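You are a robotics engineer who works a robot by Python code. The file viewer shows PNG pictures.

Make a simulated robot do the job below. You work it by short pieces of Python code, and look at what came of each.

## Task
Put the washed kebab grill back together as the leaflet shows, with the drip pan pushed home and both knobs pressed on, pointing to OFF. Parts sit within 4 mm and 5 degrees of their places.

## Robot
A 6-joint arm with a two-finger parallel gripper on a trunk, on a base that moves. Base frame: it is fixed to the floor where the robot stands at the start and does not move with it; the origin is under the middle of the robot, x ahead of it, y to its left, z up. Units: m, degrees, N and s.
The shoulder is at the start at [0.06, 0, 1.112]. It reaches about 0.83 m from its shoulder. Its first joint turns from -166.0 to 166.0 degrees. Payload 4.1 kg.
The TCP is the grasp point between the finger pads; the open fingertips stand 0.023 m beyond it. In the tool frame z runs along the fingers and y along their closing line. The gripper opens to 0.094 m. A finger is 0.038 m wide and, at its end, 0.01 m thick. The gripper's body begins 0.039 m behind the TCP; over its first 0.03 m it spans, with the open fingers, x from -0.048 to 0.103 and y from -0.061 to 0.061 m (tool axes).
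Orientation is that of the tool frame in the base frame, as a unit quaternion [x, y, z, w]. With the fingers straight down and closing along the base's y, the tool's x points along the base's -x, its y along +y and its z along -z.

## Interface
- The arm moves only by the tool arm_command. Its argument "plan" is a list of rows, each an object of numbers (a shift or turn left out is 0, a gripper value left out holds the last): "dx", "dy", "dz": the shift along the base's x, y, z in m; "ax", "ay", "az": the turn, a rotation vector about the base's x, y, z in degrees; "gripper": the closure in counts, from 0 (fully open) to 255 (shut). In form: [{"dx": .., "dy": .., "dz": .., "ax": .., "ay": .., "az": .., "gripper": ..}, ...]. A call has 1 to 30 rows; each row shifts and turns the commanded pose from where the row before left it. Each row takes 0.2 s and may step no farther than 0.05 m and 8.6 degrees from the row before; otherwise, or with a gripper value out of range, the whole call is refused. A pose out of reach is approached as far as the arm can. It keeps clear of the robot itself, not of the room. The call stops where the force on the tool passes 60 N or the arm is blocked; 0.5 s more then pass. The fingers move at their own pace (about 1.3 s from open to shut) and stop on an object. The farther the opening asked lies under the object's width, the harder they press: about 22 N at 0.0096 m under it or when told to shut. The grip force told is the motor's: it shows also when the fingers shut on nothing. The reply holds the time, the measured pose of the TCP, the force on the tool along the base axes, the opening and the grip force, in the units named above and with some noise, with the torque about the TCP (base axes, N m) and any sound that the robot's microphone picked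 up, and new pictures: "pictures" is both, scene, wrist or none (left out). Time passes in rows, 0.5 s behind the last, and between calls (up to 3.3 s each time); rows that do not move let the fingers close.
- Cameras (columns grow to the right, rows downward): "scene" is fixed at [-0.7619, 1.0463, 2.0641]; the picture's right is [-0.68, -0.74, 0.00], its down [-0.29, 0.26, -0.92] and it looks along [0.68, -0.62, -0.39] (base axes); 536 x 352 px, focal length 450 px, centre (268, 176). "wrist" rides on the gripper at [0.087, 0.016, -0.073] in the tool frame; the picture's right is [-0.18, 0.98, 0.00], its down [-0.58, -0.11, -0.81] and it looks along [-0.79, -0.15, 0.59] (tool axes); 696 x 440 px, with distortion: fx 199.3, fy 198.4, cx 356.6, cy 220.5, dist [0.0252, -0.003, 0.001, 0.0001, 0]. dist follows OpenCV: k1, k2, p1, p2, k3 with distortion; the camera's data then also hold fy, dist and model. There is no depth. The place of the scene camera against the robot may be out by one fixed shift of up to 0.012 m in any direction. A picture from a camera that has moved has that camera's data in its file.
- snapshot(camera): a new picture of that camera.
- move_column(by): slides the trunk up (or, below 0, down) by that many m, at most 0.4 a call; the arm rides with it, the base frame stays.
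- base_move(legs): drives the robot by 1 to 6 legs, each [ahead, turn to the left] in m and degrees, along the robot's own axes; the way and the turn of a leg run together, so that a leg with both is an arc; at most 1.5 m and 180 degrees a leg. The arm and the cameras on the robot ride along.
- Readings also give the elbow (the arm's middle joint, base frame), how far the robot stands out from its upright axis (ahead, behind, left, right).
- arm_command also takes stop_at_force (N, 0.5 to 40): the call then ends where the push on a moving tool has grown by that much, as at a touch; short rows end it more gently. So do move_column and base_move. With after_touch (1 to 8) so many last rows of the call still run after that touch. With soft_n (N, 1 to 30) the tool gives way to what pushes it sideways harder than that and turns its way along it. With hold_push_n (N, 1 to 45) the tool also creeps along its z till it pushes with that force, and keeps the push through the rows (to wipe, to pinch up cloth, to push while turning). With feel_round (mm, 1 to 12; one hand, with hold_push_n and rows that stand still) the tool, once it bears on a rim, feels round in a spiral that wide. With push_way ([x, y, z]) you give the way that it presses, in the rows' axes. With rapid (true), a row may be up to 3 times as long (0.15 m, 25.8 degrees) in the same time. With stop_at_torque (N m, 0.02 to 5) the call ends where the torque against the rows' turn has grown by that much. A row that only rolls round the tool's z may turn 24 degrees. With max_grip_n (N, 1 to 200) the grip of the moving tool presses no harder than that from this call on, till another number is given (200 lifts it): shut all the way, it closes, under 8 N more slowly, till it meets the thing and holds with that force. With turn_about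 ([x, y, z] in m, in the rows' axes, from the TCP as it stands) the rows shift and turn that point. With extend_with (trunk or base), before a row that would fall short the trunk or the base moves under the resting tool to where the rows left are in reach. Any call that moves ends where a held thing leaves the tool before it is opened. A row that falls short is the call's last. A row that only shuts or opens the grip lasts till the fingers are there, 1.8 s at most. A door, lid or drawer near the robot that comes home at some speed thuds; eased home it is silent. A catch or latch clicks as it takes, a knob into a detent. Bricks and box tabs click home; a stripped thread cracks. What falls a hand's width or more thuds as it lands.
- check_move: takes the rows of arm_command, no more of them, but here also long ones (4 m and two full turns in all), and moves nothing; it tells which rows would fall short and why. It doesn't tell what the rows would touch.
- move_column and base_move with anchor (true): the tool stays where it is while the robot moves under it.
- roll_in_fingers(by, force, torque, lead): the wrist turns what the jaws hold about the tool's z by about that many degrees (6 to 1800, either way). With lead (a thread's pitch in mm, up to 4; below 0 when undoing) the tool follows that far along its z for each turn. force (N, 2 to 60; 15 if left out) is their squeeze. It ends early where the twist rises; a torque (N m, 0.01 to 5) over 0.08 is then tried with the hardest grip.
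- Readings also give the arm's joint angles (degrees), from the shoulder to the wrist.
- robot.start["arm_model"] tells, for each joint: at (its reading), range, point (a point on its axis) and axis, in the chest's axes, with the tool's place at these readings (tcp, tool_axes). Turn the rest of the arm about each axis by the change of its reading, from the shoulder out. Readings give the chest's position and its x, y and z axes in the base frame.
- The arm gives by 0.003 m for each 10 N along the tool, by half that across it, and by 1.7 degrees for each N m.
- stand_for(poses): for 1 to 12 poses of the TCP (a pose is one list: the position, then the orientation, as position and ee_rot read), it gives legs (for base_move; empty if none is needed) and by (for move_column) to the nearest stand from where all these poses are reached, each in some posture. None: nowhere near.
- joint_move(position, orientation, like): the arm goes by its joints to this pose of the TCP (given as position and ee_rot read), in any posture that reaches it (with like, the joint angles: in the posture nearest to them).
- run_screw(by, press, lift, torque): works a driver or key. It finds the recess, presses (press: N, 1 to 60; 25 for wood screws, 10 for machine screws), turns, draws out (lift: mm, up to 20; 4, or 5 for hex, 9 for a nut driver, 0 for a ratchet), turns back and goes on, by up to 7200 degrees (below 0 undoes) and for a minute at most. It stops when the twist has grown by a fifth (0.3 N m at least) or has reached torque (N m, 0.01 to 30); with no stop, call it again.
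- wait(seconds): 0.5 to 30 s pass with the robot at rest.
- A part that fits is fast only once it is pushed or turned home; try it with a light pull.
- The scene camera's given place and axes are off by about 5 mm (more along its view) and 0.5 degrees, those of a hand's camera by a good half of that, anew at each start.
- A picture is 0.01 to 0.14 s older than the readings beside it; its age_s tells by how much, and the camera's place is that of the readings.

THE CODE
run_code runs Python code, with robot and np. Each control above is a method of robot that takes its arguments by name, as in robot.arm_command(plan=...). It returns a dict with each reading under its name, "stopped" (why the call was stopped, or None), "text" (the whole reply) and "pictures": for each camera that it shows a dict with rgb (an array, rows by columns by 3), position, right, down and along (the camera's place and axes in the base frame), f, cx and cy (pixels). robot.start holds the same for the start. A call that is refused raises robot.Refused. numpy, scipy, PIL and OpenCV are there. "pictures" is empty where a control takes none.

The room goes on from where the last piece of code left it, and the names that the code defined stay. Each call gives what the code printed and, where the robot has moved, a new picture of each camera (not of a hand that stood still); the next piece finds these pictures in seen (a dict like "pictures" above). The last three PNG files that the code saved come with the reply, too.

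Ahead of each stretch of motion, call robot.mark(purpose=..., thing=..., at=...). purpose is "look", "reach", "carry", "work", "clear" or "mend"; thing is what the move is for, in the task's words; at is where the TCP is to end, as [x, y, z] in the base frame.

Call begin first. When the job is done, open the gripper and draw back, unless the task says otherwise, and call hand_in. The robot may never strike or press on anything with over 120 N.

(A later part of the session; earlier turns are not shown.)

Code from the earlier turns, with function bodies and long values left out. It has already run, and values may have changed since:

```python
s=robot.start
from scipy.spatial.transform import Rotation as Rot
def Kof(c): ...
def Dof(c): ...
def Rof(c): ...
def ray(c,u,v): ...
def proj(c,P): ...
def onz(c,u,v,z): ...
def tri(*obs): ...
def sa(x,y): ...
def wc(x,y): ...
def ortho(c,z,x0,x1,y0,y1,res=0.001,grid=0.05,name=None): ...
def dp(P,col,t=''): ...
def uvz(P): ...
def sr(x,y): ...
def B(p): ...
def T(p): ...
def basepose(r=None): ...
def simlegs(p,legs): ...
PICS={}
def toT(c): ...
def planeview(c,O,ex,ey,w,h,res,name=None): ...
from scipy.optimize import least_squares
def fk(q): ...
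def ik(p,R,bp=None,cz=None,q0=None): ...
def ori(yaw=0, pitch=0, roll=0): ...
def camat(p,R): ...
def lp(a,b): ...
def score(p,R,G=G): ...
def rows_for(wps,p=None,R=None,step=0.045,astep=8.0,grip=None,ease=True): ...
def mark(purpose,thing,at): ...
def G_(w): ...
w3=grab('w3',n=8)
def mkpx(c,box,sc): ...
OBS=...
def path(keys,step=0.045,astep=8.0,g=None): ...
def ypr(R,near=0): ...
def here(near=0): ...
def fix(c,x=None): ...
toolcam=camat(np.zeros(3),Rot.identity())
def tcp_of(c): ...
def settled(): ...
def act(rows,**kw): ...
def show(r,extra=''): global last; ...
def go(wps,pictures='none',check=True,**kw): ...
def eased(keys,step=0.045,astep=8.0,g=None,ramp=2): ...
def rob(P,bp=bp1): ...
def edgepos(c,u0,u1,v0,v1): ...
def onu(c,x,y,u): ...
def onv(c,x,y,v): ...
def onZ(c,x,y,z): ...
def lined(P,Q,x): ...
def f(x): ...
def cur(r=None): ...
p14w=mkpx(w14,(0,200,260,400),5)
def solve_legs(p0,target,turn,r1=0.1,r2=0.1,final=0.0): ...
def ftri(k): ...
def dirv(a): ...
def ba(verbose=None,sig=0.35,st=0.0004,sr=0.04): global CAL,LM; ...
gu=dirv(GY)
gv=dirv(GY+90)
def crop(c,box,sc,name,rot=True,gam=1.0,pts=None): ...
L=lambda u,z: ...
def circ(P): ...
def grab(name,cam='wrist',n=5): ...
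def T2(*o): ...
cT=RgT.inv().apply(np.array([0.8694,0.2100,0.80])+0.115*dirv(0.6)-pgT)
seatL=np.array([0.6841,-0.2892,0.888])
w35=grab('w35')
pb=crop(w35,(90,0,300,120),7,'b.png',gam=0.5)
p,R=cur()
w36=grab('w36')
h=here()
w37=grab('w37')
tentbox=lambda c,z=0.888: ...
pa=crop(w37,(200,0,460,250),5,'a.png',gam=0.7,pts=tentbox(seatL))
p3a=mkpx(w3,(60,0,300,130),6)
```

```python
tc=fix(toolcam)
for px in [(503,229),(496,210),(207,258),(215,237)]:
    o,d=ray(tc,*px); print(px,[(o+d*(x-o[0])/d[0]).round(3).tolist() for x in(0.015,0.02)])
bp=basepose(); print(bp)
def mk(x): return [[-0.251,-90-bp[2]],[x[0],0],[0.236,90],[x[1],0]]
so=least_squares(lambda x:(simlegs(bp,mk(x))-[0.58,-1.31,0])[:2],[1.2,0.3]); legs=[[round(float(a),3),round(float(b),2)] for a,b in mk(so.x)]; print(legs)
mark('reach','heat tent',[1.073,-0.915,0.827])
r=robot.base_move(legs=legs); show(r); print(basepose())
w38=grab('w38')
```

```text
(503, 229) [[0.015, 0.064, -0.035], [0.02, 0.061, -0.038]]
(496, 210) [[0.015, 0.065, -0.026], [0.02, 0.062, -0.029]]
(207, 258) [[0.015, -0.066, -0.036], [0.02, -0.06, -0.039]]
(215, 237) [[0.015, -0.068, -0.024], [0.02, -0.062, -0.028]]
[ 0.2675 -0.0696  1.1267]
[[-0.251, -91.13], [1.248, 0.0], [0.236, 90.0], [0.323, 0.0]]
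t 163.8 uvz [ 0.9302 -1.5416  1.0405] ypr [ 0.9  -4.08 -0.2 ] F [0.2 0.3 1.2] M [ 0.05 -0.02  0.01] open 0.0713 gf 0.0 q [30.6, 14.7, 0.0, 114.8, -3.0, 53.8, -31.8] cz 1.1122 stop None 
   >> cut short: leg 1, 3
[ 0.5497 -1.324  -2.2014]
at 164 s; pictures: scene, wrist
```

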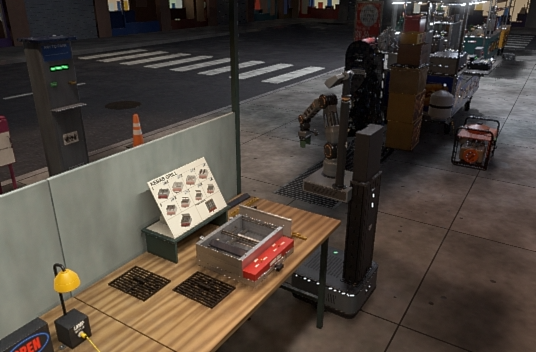

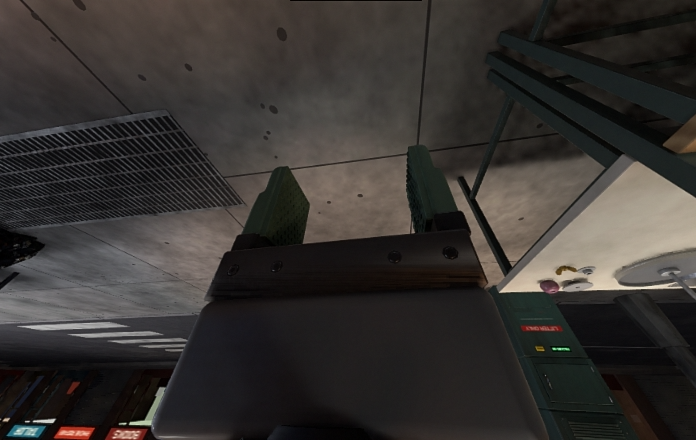

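```python
print(r['text']); print({k:v for k,v in r.items() if k not in s and k!='text'})
s4=grab('s4','scene')
a=PICS['s0']['rgb'].astype(float).mean(2); b=s4['rgb'].astype(float).mean(2)
c=dict(s4); c['rgb']=np.stack([a,b,b],2).clip(0,255).astype(np.uint8)
crop(c,(40,140,400,352),4,'a.png',rot=False,gam=0.7);
crop(w38,(450,0,696,330),4,'b.png',gam=0.6);
```

```text
clock: 163.8
position: [1.3191, -1.2255, 1.0405]
ee_rot: [-0.147, 0.989, -0.007, -0.035]
contact_force: [0.1, 0.3, 1.2]
wrist_torque: [0.05, -0.01, 0.01]
opening: 0.0713
grip_force: 0.0
joint angles: [30.6, 14.7, 0.0, 114.8, -3.0, 53.8, -31.8]
elbow: [1.0613, -1.1393, 1.4035]
trunk travel left (down, up): [-0.542, 0.048]
robot x, y, heading: [0.8932, -1.1189, 13.9]
stands out: [0.457, 0.261, 0.276, 0.268]
chest position: [0.8933, -1.1212, 1.1122]
chest axes: [[0.9711, 0.2385, 0.0005], [-0.2385, 0.9711, 0.0], [-0.0005, -0.0001, 1.0]]
cut short: leg 1, 3
{'cut short': 'leg 1, 3'}
at 164 s; pictures: a.png, b.png
```

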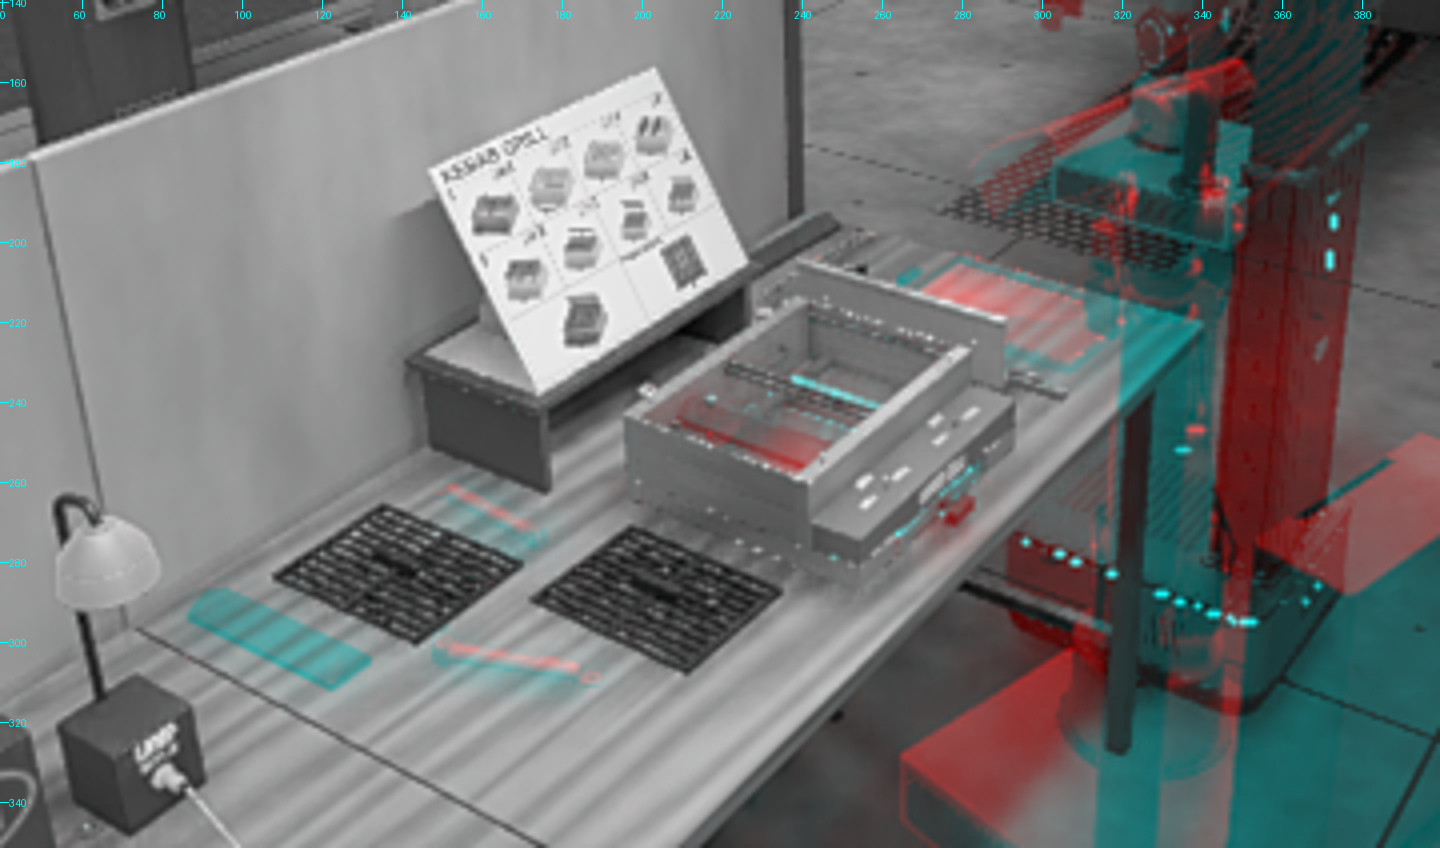

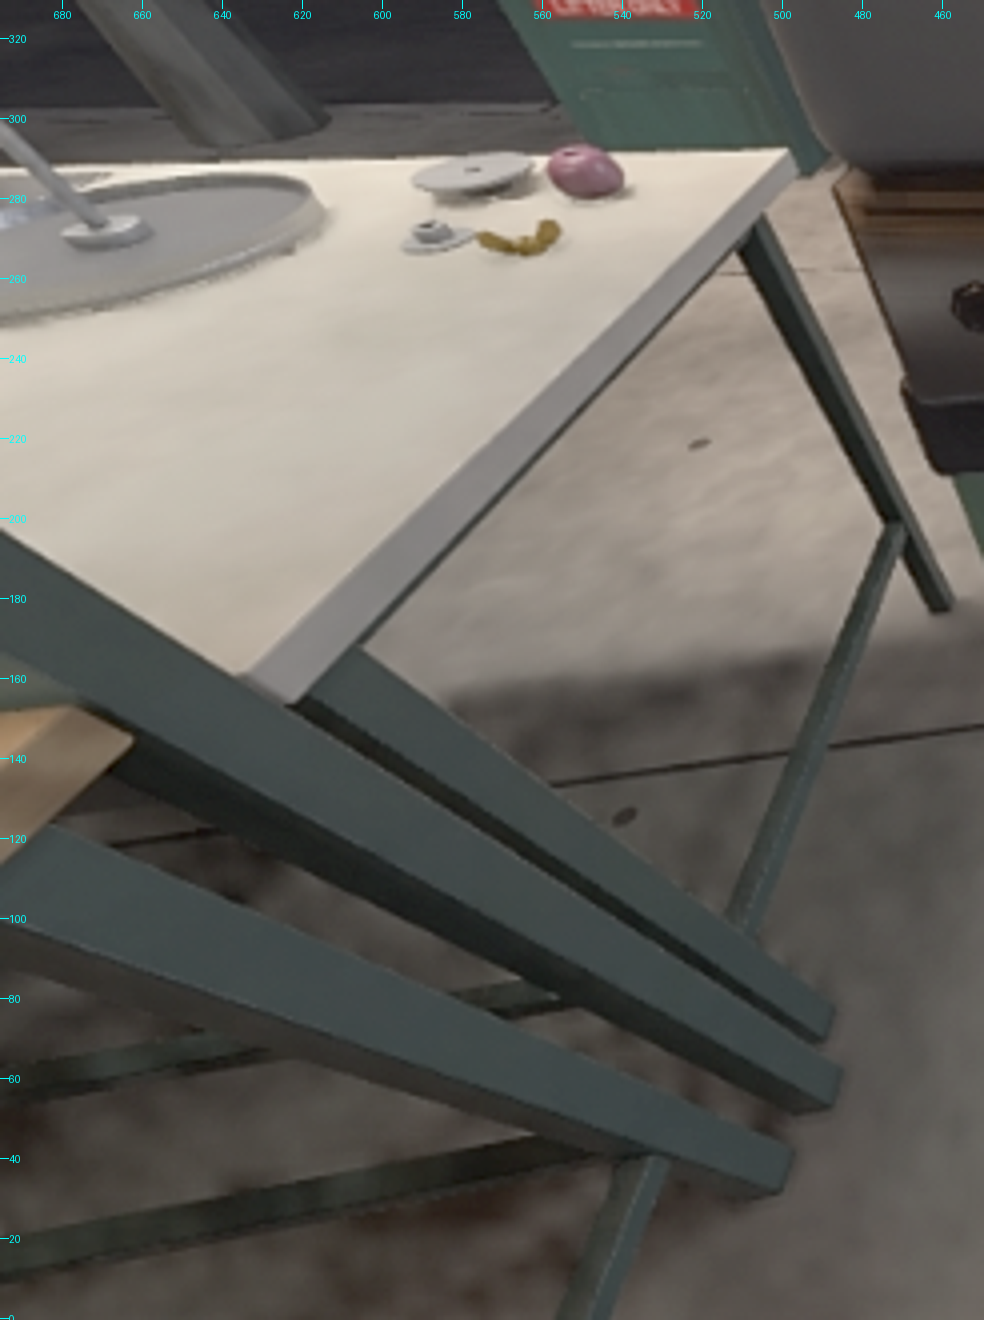

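```python
print(ik([1.0735,-0.92,0.8245],ori(86.6,0),q0=[-40,70,0,40,0,50,-40]))
go(eased([here(),[1.0,-1.25,1.01,55,-2,0],[1.045,-1.01,0.96,86.6,0,0]],ramp=1,g=G_(0.074)))
w39=grab('w39')
pa=crop(w39,(130,0,520,260),3.8,'a.png',gam=0.7)
```

```text
(array([-43.4,  76.5,   0. ,  45.5,   0. ,  57.9, -45.4]), 0.0)
t 167.1 uvz [ 1.0432 -1.0089  0.9588] ypr [86.5  -0.09 -0.07] F [-0.1 -0.4  0. ] M [-0.02 -0.02  0.03] open 0.0739 gf 0.1 q [-38.4, 44.8, 0.0, 81.7, -0.1, 53.4, -50.3] cz 1.1117 stop None
at 167 s; pictures: scene, wrist, a.png
```

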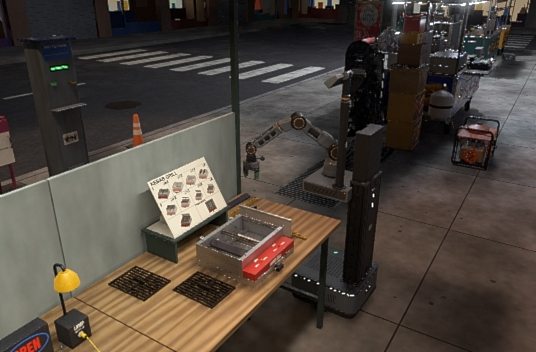

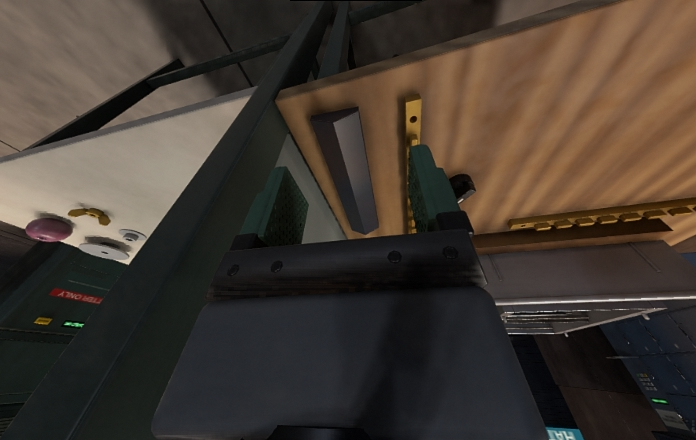

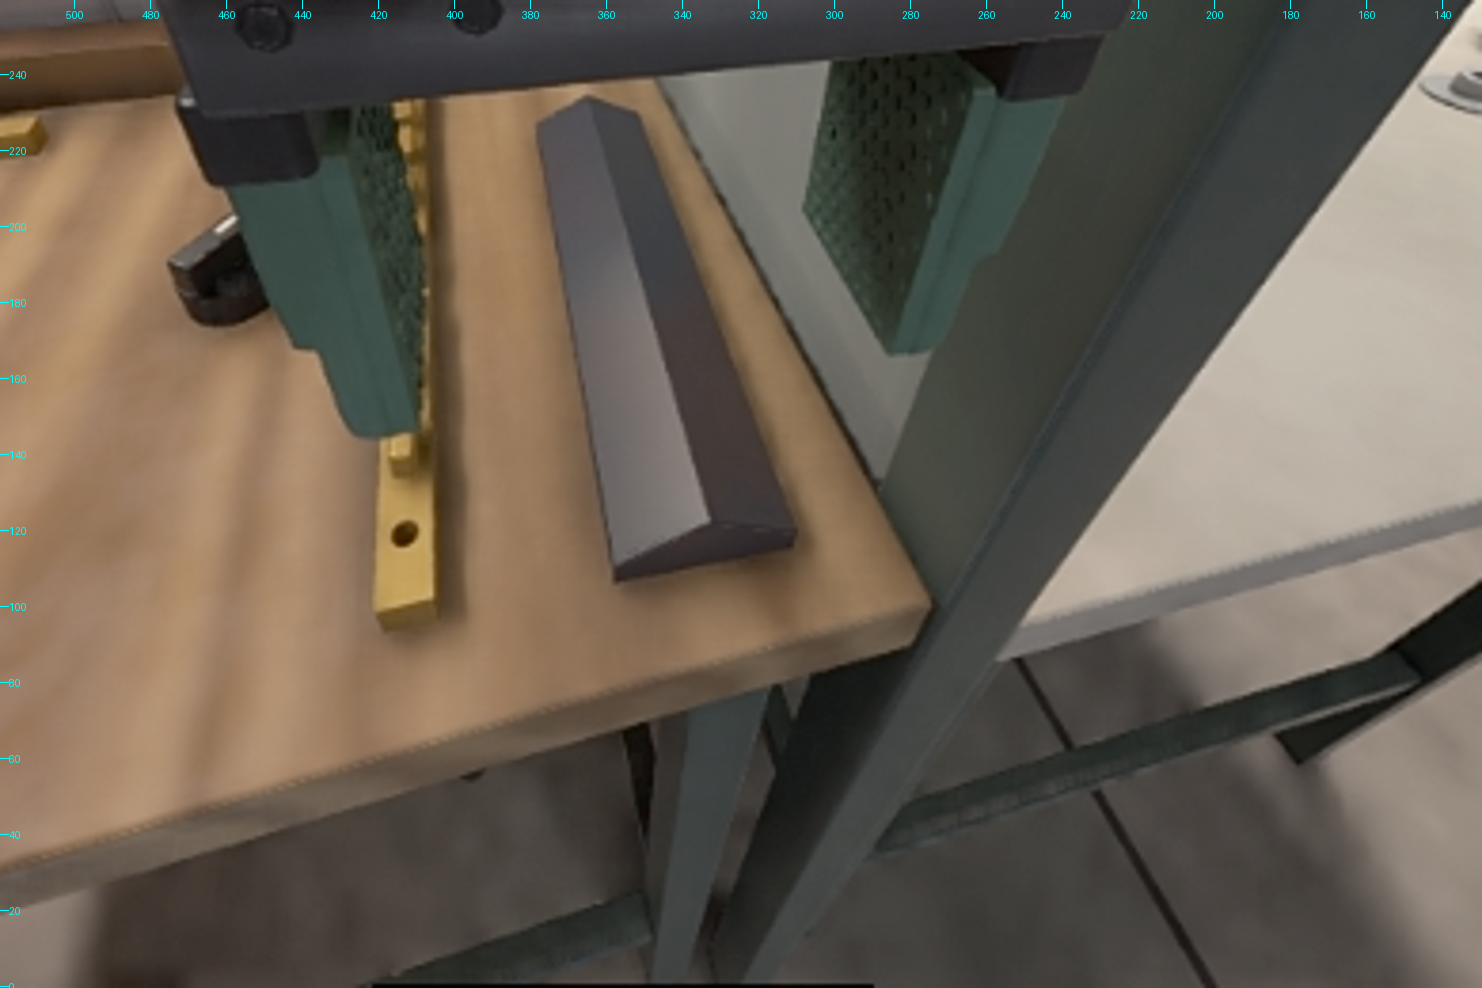

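```python
p39w=pa
NL=onZ(*pa(615,582),0.80); NR=onZ(*pa(793,546),0.80); FL=onZ(*pa(537,126),0.8105); FR=onZ(*pa(639,114),0.8105); print(NL,NR,FL,FR,onZ(*pa(710,520),0.824),onZ(*pa(588,96),0.824))
aT=np.degrees(np.arctan2(*((FL+FR)/2-(NL+NR)/2)[1::-1])); print(aT)
print('table corner',onZ(*pa(932,603),0.8),'edge',onZ(*pa(760,268),0.8))
# post edges are vertical lines: intersect bearings from w39, w38, w3
def bearing(c,*pts):
    out=[]
    for x in pts:
        o,d=ray(fix(x[0]),x[1],x[2]); out.append(np.degrees(np.arctan2(d[1],d[0])))
    return o[:2],out
def cross2(b1,b2):
    o1,a1=b1;o2,a2=b2; d1=dirv(np.mean(a1))[:2]; d2=dirv(np.mean(a2))[:2]; t=np.linalg.solve(np.c_[d1,-d2],o2-o1); return o1+t[0]*d1
p38b=mkpx(w38,(450,0,696,330),4)
bn=bearing(w39,pa(1130,270),pa(960,580)); bf=bearing(w39,pa(935,360),pa(885,475)); print(bn,bf)
b3n=bearing(w3,p3a(645,20),p3a(640,130)); b3f=bearing(w3,p3a(628,20),p3a(625,130)); b3r=bearing(w3,p3a(703,20),p3a(698,120)); print(b3n,b3f,b3r)
print('post near-front edge',cross2(bn,b3r),'post far-front edge',cross2(bf,b3n),'panel junction',cross2(bf,b3f))
print('post foot',onZ(*p38b(790,1110),0),onZ(*p38b(835,1105),0))
OBS['strip2holeR']=[pa(404,533),p3a(1047,386)]; print(ftri('strip2holeR'))
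```

```text
[ 1.0424 -0.994   0.8   ] [ 1.0978 -0.9971  0.8   ] [ 1.056  -0.7678  0.8105] [ 1.111  -0.7699  0.8105] [ 1.07   -0.9948  0.824 ] [ 1.0841 -0.7664  0.824 ]
86.60381894043594
table corner [ 1.1297 -1.0215  0.8   ] edge [ 1.1343 -0.8841  0.8   ]
(array([ 1.0179, -1.0962]), [np.float64(32.67044452983357), np.float64(32.39938679672731)]) (array([ 1.0179, -1.0962]), [np.float64(42.917980981398514), np.float64(43.49860969949934)])
(array([ 0.7312, -0.3859]), [np.float64(-55.90820665543941), np.float64(-55.98458036636751)]) (array([ 0.7312, -0.3859]), [np.float64(-55.413124494924794), np.float64(-55.542910082163836)]) (array([ 0.7312, -0.3859]), [np.float64(-57.53978957838932), np.float64(-57.61407063313916)])
post near-front edge [ 1.1349 -1.0215] post far-front edge [ 1.1362 -0.9851] panel junction [ 1.1405 -0.981 ]
post foot [ 1.1419 -0.977   0.    ] [ 1.1378 -1.0222  0.    ]
(array([ 0.9846, -0.9704,  0.812 ]), [[-0.5, 0.3], [-0.4, -0.2]])
at 167 s; pictures: none, as the robot has not moved
```

```python
n0=(NL+NR)/2; gT=n0+0.071*dirv(aT); gT[2]=0.8258; print(gT)
go(eased([here(),[gT[0]-0.008,gT[1]-0.012,0.885,aT,-4,0],[gT[0]-0.001,gT[1],0.858,aT,-4,0]],step=0.025,ramp=1))
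go([(gT,ori(aT,-4))],step=0.005,stop_at_force=4)
p,R=cur(); print(p,ypr(R),'lowest corner',(p+R.apply([-0.018,0,0.023])))
```

```text
[ 1.0743 -0.9247  0.8258]
t 169.1 uvz [ 1.0738 -0.9245  0.8585] ypr [86.84 -3.83  0.02] F [-0.5  1.1 -0.1] M [ 0.01  0.02 -0.02] open 0.0739 gf 0.1 q [-43.8, 73.4, 0.0, 45.6, -3.1, 63.9, -43.7] cz 1.1117 stop None 
t 170.9 uvz [ 1.0751 -0.9233  0.8282] ypr [86.84 -3.99  0.04] F [-0.5  0.1  0.2] M [-0.    0.02  0.03] open 0.0739 gf 0.1 q [-43.9, 78.2, 0.0, 41.6, -3.1, 63.0, -43.6] cz 1.1117 stop None 
[ 1.0743 -0.9248  0.8282] [np.float64(86.83527611997977), np.float64(-3.9741161747382088), np.float64(0.07795412773104703)] lowest corner [ 1.0752 -0.9085  0.804 ]
at 171 s; pictures: scene, wrist
```

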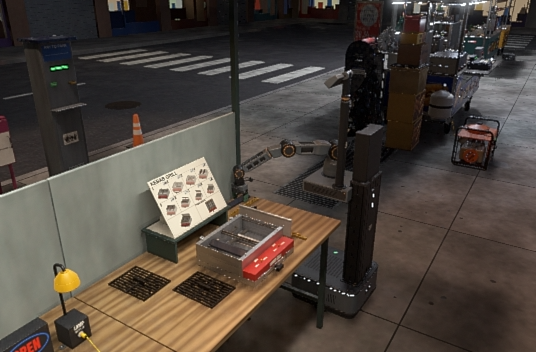

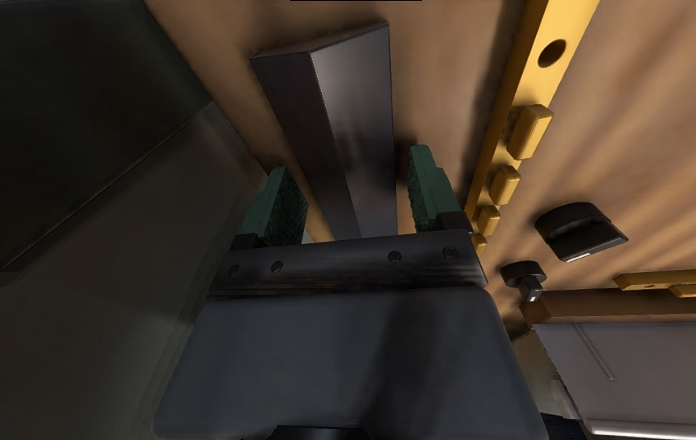

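```python
act([dict(z=-0.0025),dict(g=255)])
w40=grab('w40'); pgT,RgT=tcp_of(w40); print(pgT,ypr(RgT))
pa=crop(w40,(230,0,420,130),7,'a.png',gam=0.6)
pb=crop(w40,(440,0,696,440),3,'b.png',gam=0.6)
```

```text
t 172.4 uvz [ 1.0743 -0.9236  0.8254] ypr [86.84 -3.92 -0.05] F [0.4 0.7 0.4] M [-0.02  0.07  0.02] open 0.0554 gf 22.0 q [-43.8, 78.4, 0.0, 41.5, -3.2, 62.8, -43.6] cz 1.1117 stop None 
[ 1.0747 -0.9235  0.8253] [np.float64(86.82854980845168), np.float64(-3.9549809624314887), np.float64(0.039761235064167406)]
at 172 s; pictures: scene, wrist, a.png, b.png
```

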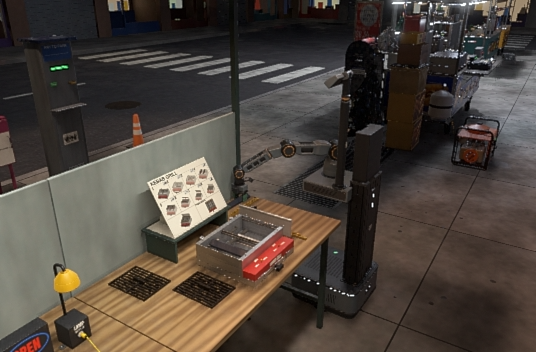

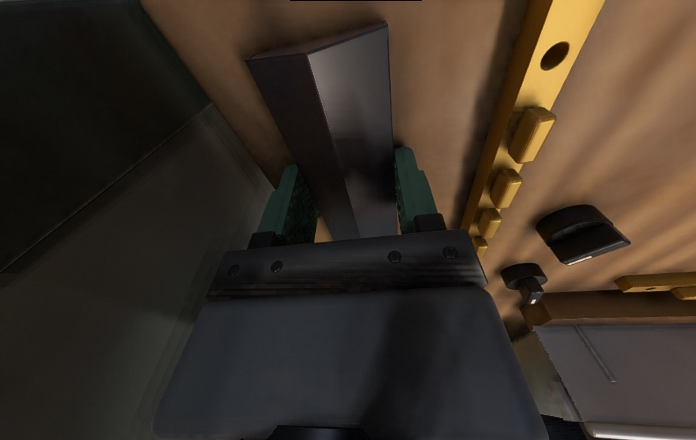

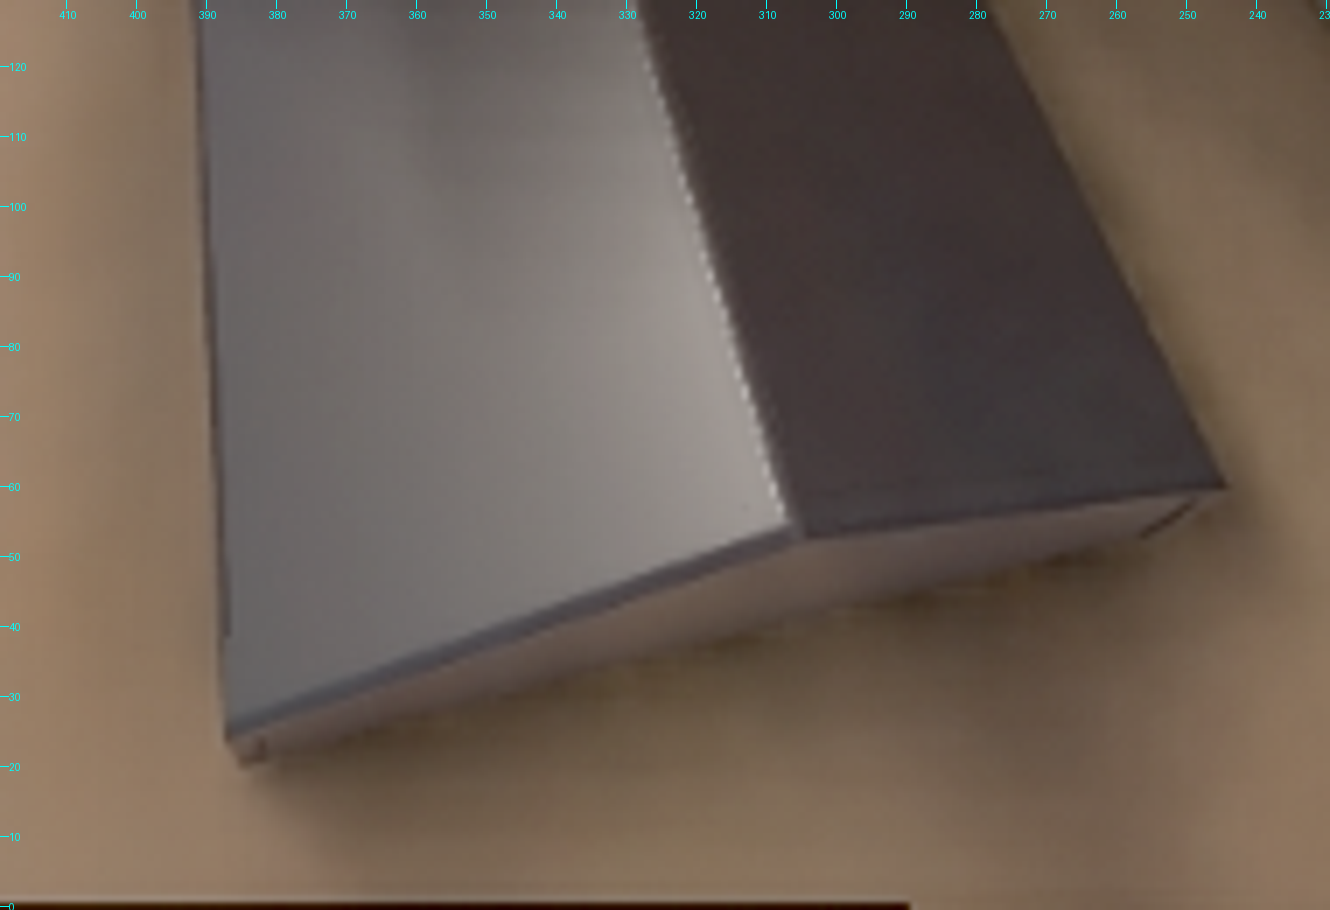

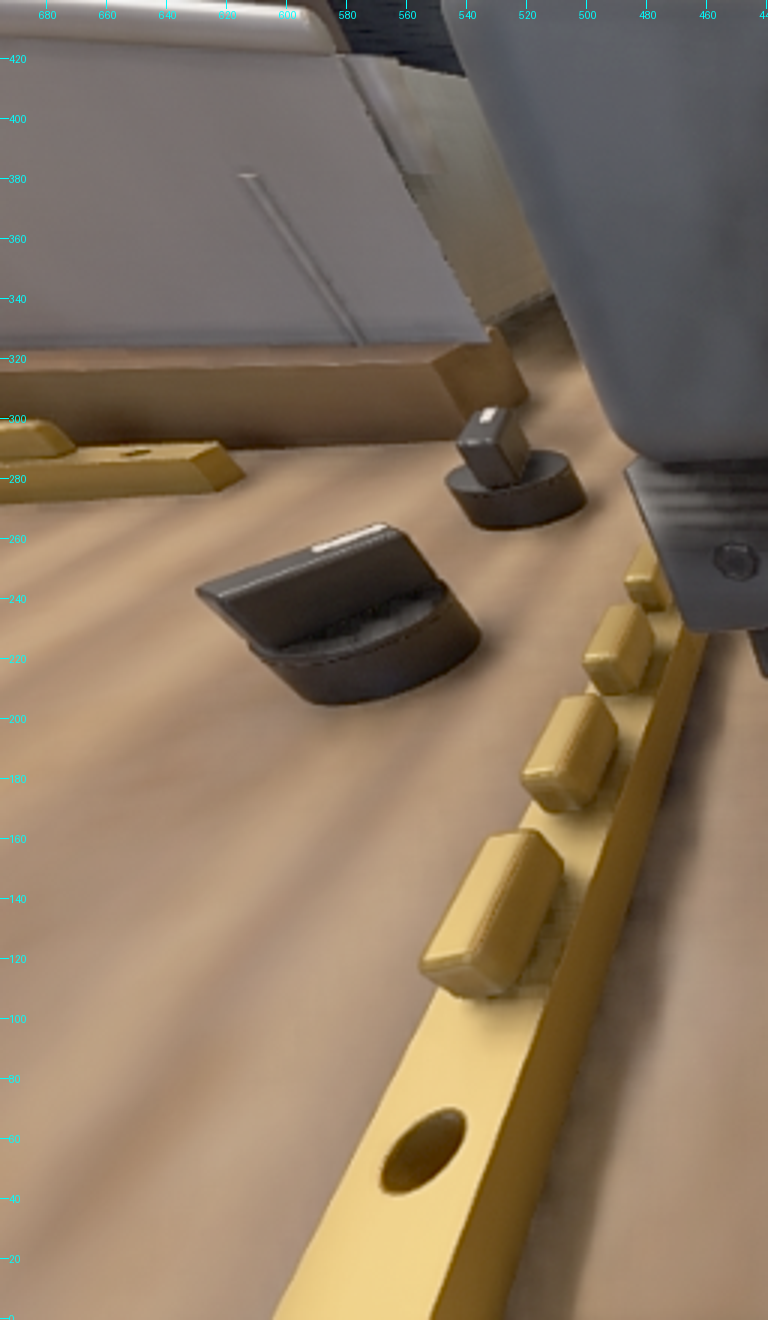

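```python
p40b=pb
e_r=onZ(*pa(800,535),0.824); e_l=onZ(*pa(243,767),0.80); e_t=onZ(*pa(1225,487),0.8105); print(e_r,e_l,e_t)
d=dirv(86.8); ends=[(x-pgT)@d for x in(e_r,e_l,e_t)]; print(ends)
nearT=RgT.inv().apply(np.mean(ends)*d+[0,0,0.80-pgT[2]]); cT=RgT.inv().apply((np.mean(ends)+0.115)*d+[0,0,0.80-pgT[2]]); print(nearT,cT)
mark('carry','heat tent',[0.64,-0.449,0.914])
h=here(86)
wp=eased([h,[1.068,-0.927,0.865]+h[3:],[1.02,-1.0,0.96,84,-4,0],[0.96,-1.32,1.02,45,-4,0],[0.908,-1.68,1.02,-3,-4,0]],step=0.045,ramp=2); print(len(wp))
go(wp)
bp=basepose()
def mk(x): return [[x[0],0],[0,90-bp[2]],[x[1],0],[0.0,-90]]
so=least_squares(lambda x:(simlegs(bp,mk(x))-[0.11,-0.072,0])[:2],[-0.4,1.2]); legs=[[round(float(a),3),round(float(b),2)] for a,b in mk(so.x)]; print(legs)
r=robot.base_move(legs=legs); show(r); print(basepose())
```

```text
[ 1.0708 -0.9952  0.824 ] [ 1.0427 -0.994   0.8   ] [ 1.0983 -0.997   0.8105]
[np.float64(-0.07177023360978524), np.float64(-0.07217996553164989), np.float64(-0.0720306870317134)]
[0.0701 0.     0.0302] [-0.0446 -0.      0.0222]
22
t 177.2 uvz [ 0.9101 -1.68    1.0183] ypr [-2.91 -4.29 -0.2 ] F [-0.2  0.5 -2.5] M [-0.03  0.07  0.  ] open 0.0554 gf 22.4 q [46.3, 28.7, 0.0, 98.3, -3.8, 56.0, -43.3] cz 1.1117 stop None 
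[[-0.441, 0.0], [0.0, 92.2], [1.235, 0.0], [0.0, -90.0]]
t 193.5 uvz [ 0.4945 -0.4257  1.0178] ypr [-4.63 -4.06 -0.29] F [ 0.1 -0.3 -2.4] M [ 0.02  0.11 -0.04] open 0.0554 gf 21.5 q [46.4, 28.5, 0.0, 98.6, -3.7, 55.5, -43.0] cz 1.1111 stop None 
[ 0.1443 -0.0614 -3.4731]
at 193 s; pictures: scene, wrist
```

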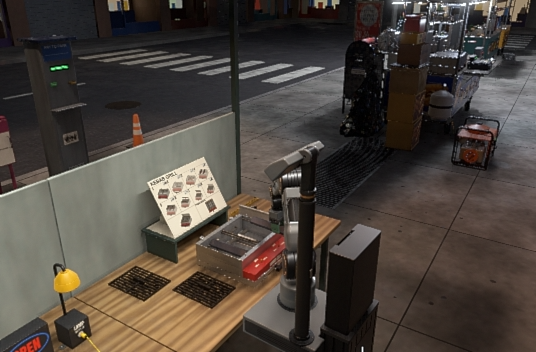

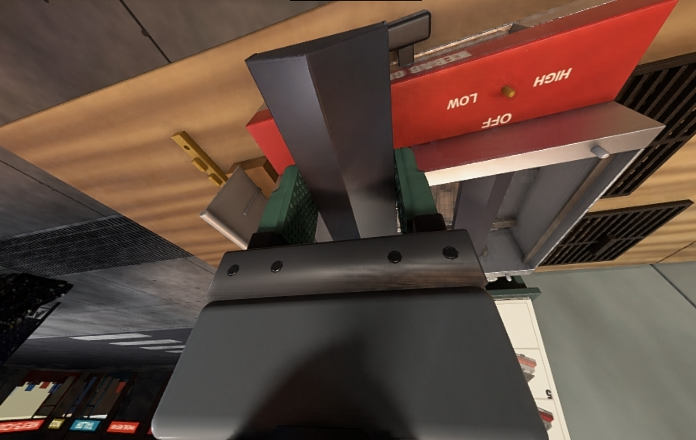

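```python
w41=grab('w41')
pa=crop(w41,(430,50,680,190),6,'a.png',gam=0.8)
r=robot.base_move(legs=[[0.126,3.0]]); show(r); print(basepose())
w42=grab('w42')
pb=crop(w42,(0,0,696,260),2.2,'b.png',gam=0.7)
```

```text
t 194.8 uvz [ 0.6363 -0.4124  1.0192] ypr [-1.87 -3.97 -0.32] F [-0.1 -0.4 -1.5] M [ 0.02  0.05 -0.02] open 0.0554 gf 22.2 q [46.4, 28.5, 0.0, 98.6, -3.7, 55.6, -43.0] cz 1.1117 stop None 
[ 0.2659 -0.0676 -0.5976]
at 195 s; pictures: scene, wrist, a.png, b.png
```

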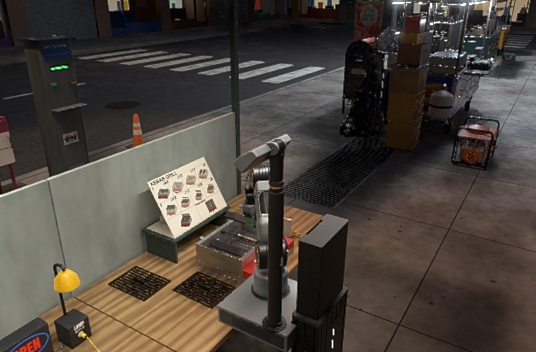

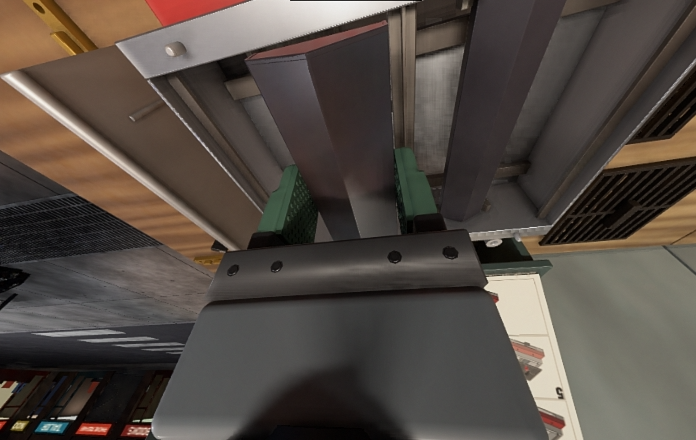

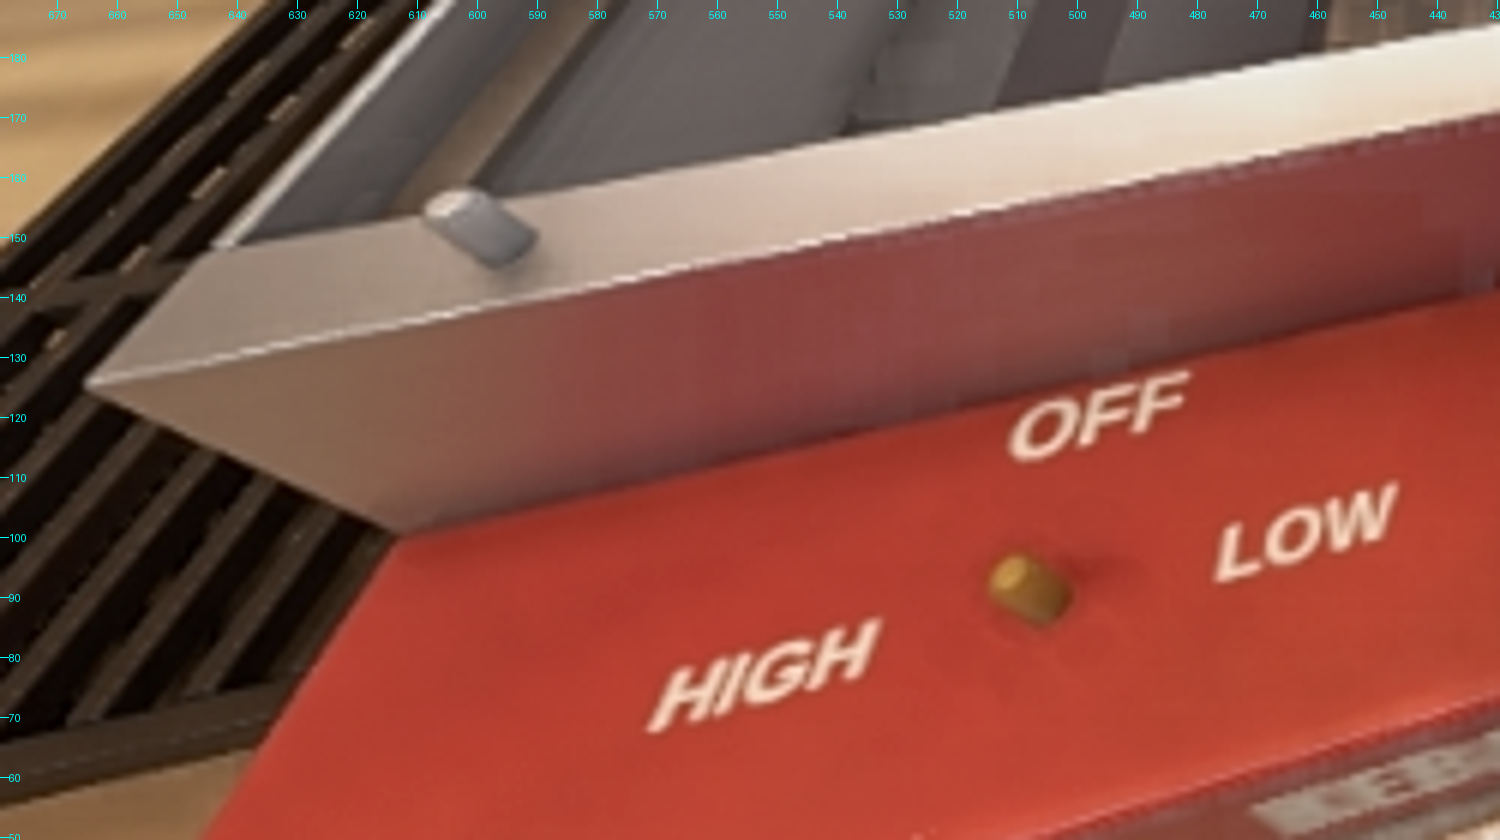

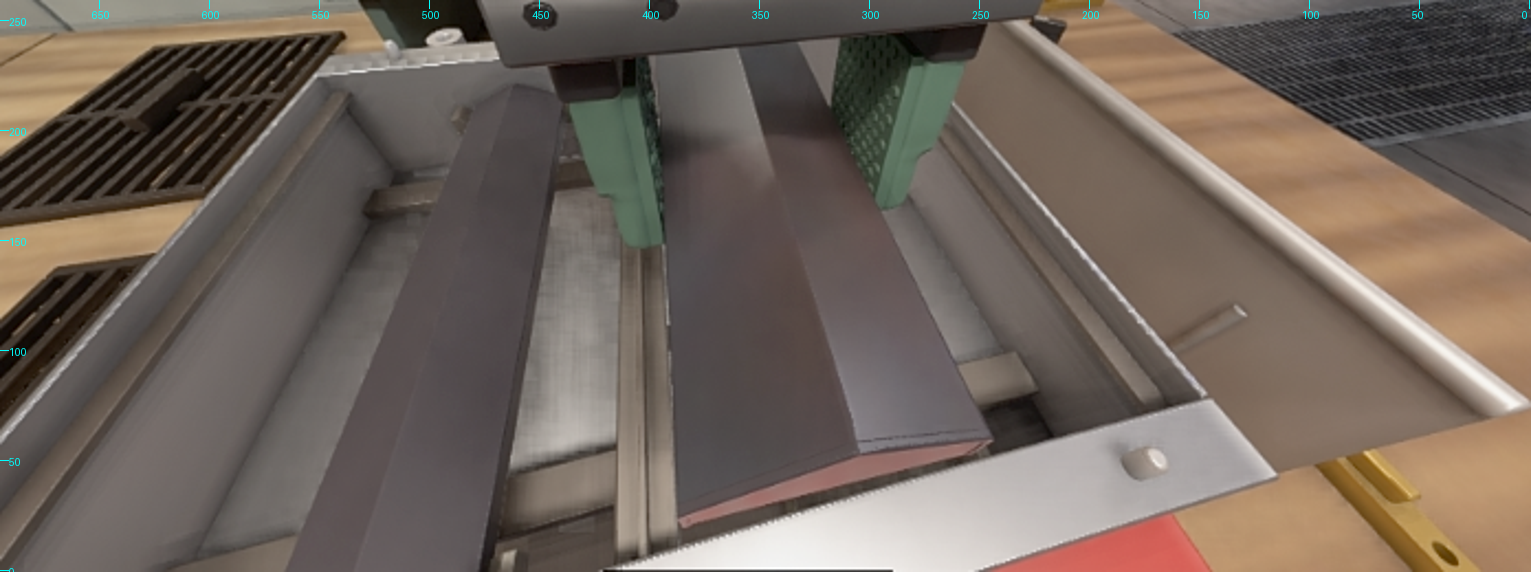

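```python
OBS['pinFLtop']=[pa(451,205),p14w(1062,56)]; OBS['spindleLtop']=[pa(1011,574),p14w(1062,350)]; OBS['rimFL'].append(pa(84,384)); OBS['redBL'].append(pa(397,538))
p41a=pa
print(onZ(*pb(1154,459),0.946),LM['pinFRtop'],onZ(*pb(1279,477),0.9345),LM['rimFR'],onZ(*pb(443,37),0.9353),LM['sockL'])
print(ftri('pinFLtop'),ftri('spindleLtop'),onZ(*pa(451,205),0.946))
seatR=np.array([0.6827,-0.4491,0.889]); RpT=Rot.from_euler('z',-0.72-86.83,degrees=True)*RgT; a=ypr(RpT)
tgt=seatR+[0,0,0.054]-RpT.apply(cT); print(tgt,a)
go(eased([here(),[tgt[0],tgt[1]+0.006,0.99]+a,list(tgt)+a],step=0.02,ramp=1))
w43=grab('w43'); p,R=tcp_of(w43); print(p,ypr(R),'centre',p+R.apply(cT),'near',p+R.apply(nearT))
pa=crop(w43,(100,0,520,140),3.6,'a.png',gam=0.7,pts=[[0.5668+(v+0.289)*0.0125,v,0.9345] for v in np.linspace(-0.53,-0.37,9)])
```

```text
[ 0.5555 -0.5054  0.946 ] [ 0.5549 -0.5079  0.9462] [ 0.5456 -0.5454  0.9345] [ 0.5449 -0.5475  0.9348] [ 0.8305 -0.2492  0.9353] [ 0.8314 -0.2511  0.9353]
(array([ 0.5602, -0.2268,  0.9453]), [[-1.0, 0.2], [0.5, 0.2]]) (array([ 0.5118, -0.2867,  0.8962]), [[-0.4, 0.2], [0.4, 0.1]]) [ 0.5594 -0.2269  0.946 ]
[ 0.6397 -0.4485  0.9683] [np.float64(-0.7214501915483068), np.float64(-3.9549809624314887), np.float64(0.03976123506416447)]
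t 196.2 uvz [ 0.6398 -0.4485  0.9698] ypr [-1.05 -4.05 -0.05] F [-0.1 -0.2 -1.5] M [-0.05  0.09  0.  ] open 0.0554 gf 21.9 q [48.9, 37.9, 0.0, 92.2, -3.9, 52.5, -46.2] cz 1.1117 stop None 
[ 0.6386 -0.4496  0.9688] [np.float64(-1.0523605436576218), np.float64(-4.086606122431358), np.float64(0.051019245959513015)] centre [ 0.6815 -0.4504  0.9434] near [ 0.5665 -0.4482  0.9437]
at 196 s; pictures: scene, wrist, a.png
```

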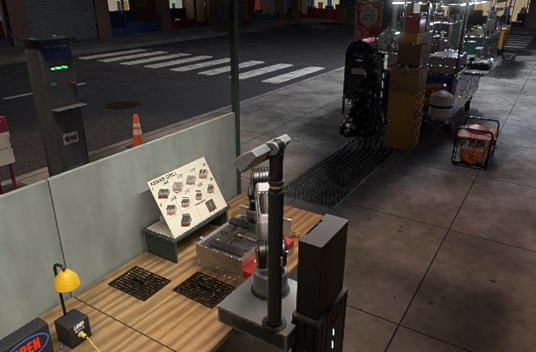

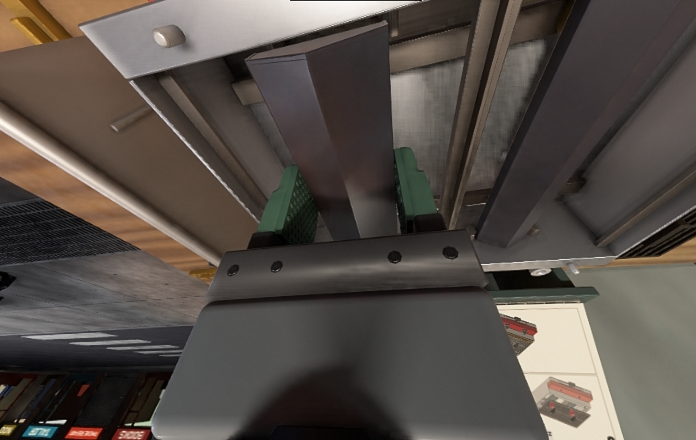

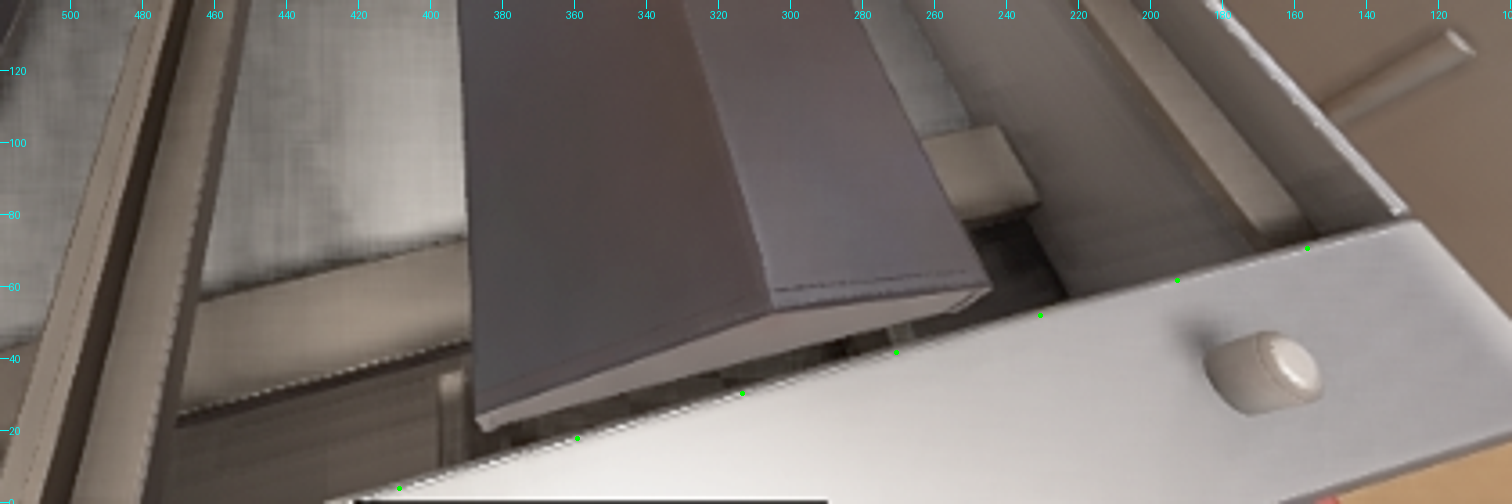

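```python
pinv=onZ(*pa(1298,364),0.946); wall=onZ(*pa(750,385),0.9345); print(pinv,wall)
seat=np.array([wall[0]+0.0031+0.115,pinv[1]+0.0601-0.0016,0.889]); print(seat)
go([(seat+[0,0,0.050]-RpT.apply(cT),RpT,dict(step=0.0015))],stop_at_force=3)
p,R=cur(); print(p,ypr(R),'centre',p+R.apply(cT),'near',p+R.apply(nearT))
if abs((p+R.apply(cT)-seat)[0])<0.0013:
    go([(p+[0,0,-0.055],None)],step=0.005,stop_at_force=3)
    p,R=cur(); print(p,ypr(R),'centre',p+R.apply(cT),'near',p+R.apply(nearT))
```

```text
[ 0.5546 -0.509   0.946 ] [ 0.5653 -0.4512  0.9345]
[ 0.6834 -0.4505  0.889 ]
t 197.4 uvz [ 0.643  -0.4492  0.9641] ypr [-0.48 -3.5  -0.22] F [-0.8  0.9 -2.3] M [-0.05  0.07  0.01] open 0.0554 gf 21.7 q [48.9, 38.6, 0.0, 92.0, -3.6, 51.6, -46.8] cz 1.1124 stop None 
[ 0.641  -0.4493  0.963 ] [np.float64(-0.43975402209293246), np.float64(-3.735589753748316), np.float64(-0.13866368318207087)] centre [ 0.6841 -0.4498  0.9379] near [ 0.5691 -0.4489  0.9375]
t 199.8 uvz [ 0.6412 -0.4506  0.9231] ypr [-0.47 -3.83 -0.06] F [ 0.6 -0.5 -2.8] M [0.02 0.06 0.01] open 0.0554 gf 21.7 q [48.9, 43.1, 0.0, 92.2, -4.0, 47.1, -46.2] cz 1.1123 stop stopped in row 10: the force on the tool changed by as much as was asked; the commanded po 
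[ 0.6411 -0.4502  0.9233] [np.float64(-0.4748018209291928), np.float64(-3.761694196354458), np.float64(-0.04461050701138113)] centre [ 0.6842 -0.4506  0.8981] near [ 0.5692 -0.4496  0.8978]
at 200 s; pictures: scene, wrist
```

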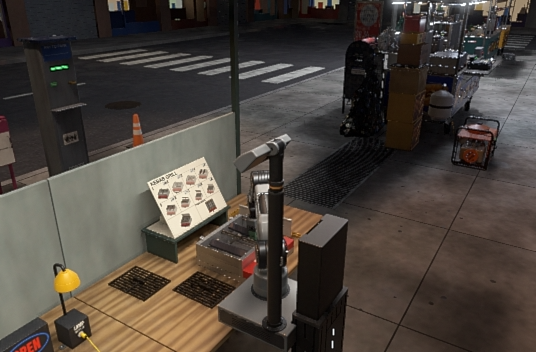

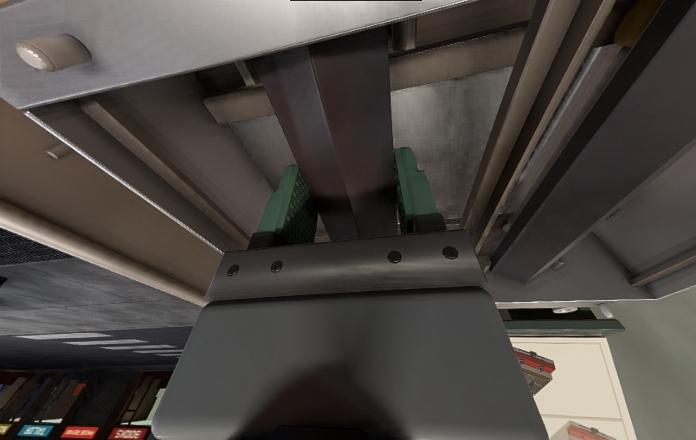

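```python
w44=grab('w44'); p,R=tcp_of(w44)
a=w43['rgb'].astype(float).mean(2); b=w44['rgb'].astype(float).mean(2)
c=dict(w44); c['rgb']=np.stack([a,b,b],2).clip(0,255).astype(np.uint8)
crop(c,(200,0,460,250),4,'b.png',gam=0.6)
pa=crop(w44,(200,0,460,130),5.8,'a.png',gam=0.6)
```

```text
at 200 s; pictures: b.png, a.png
```

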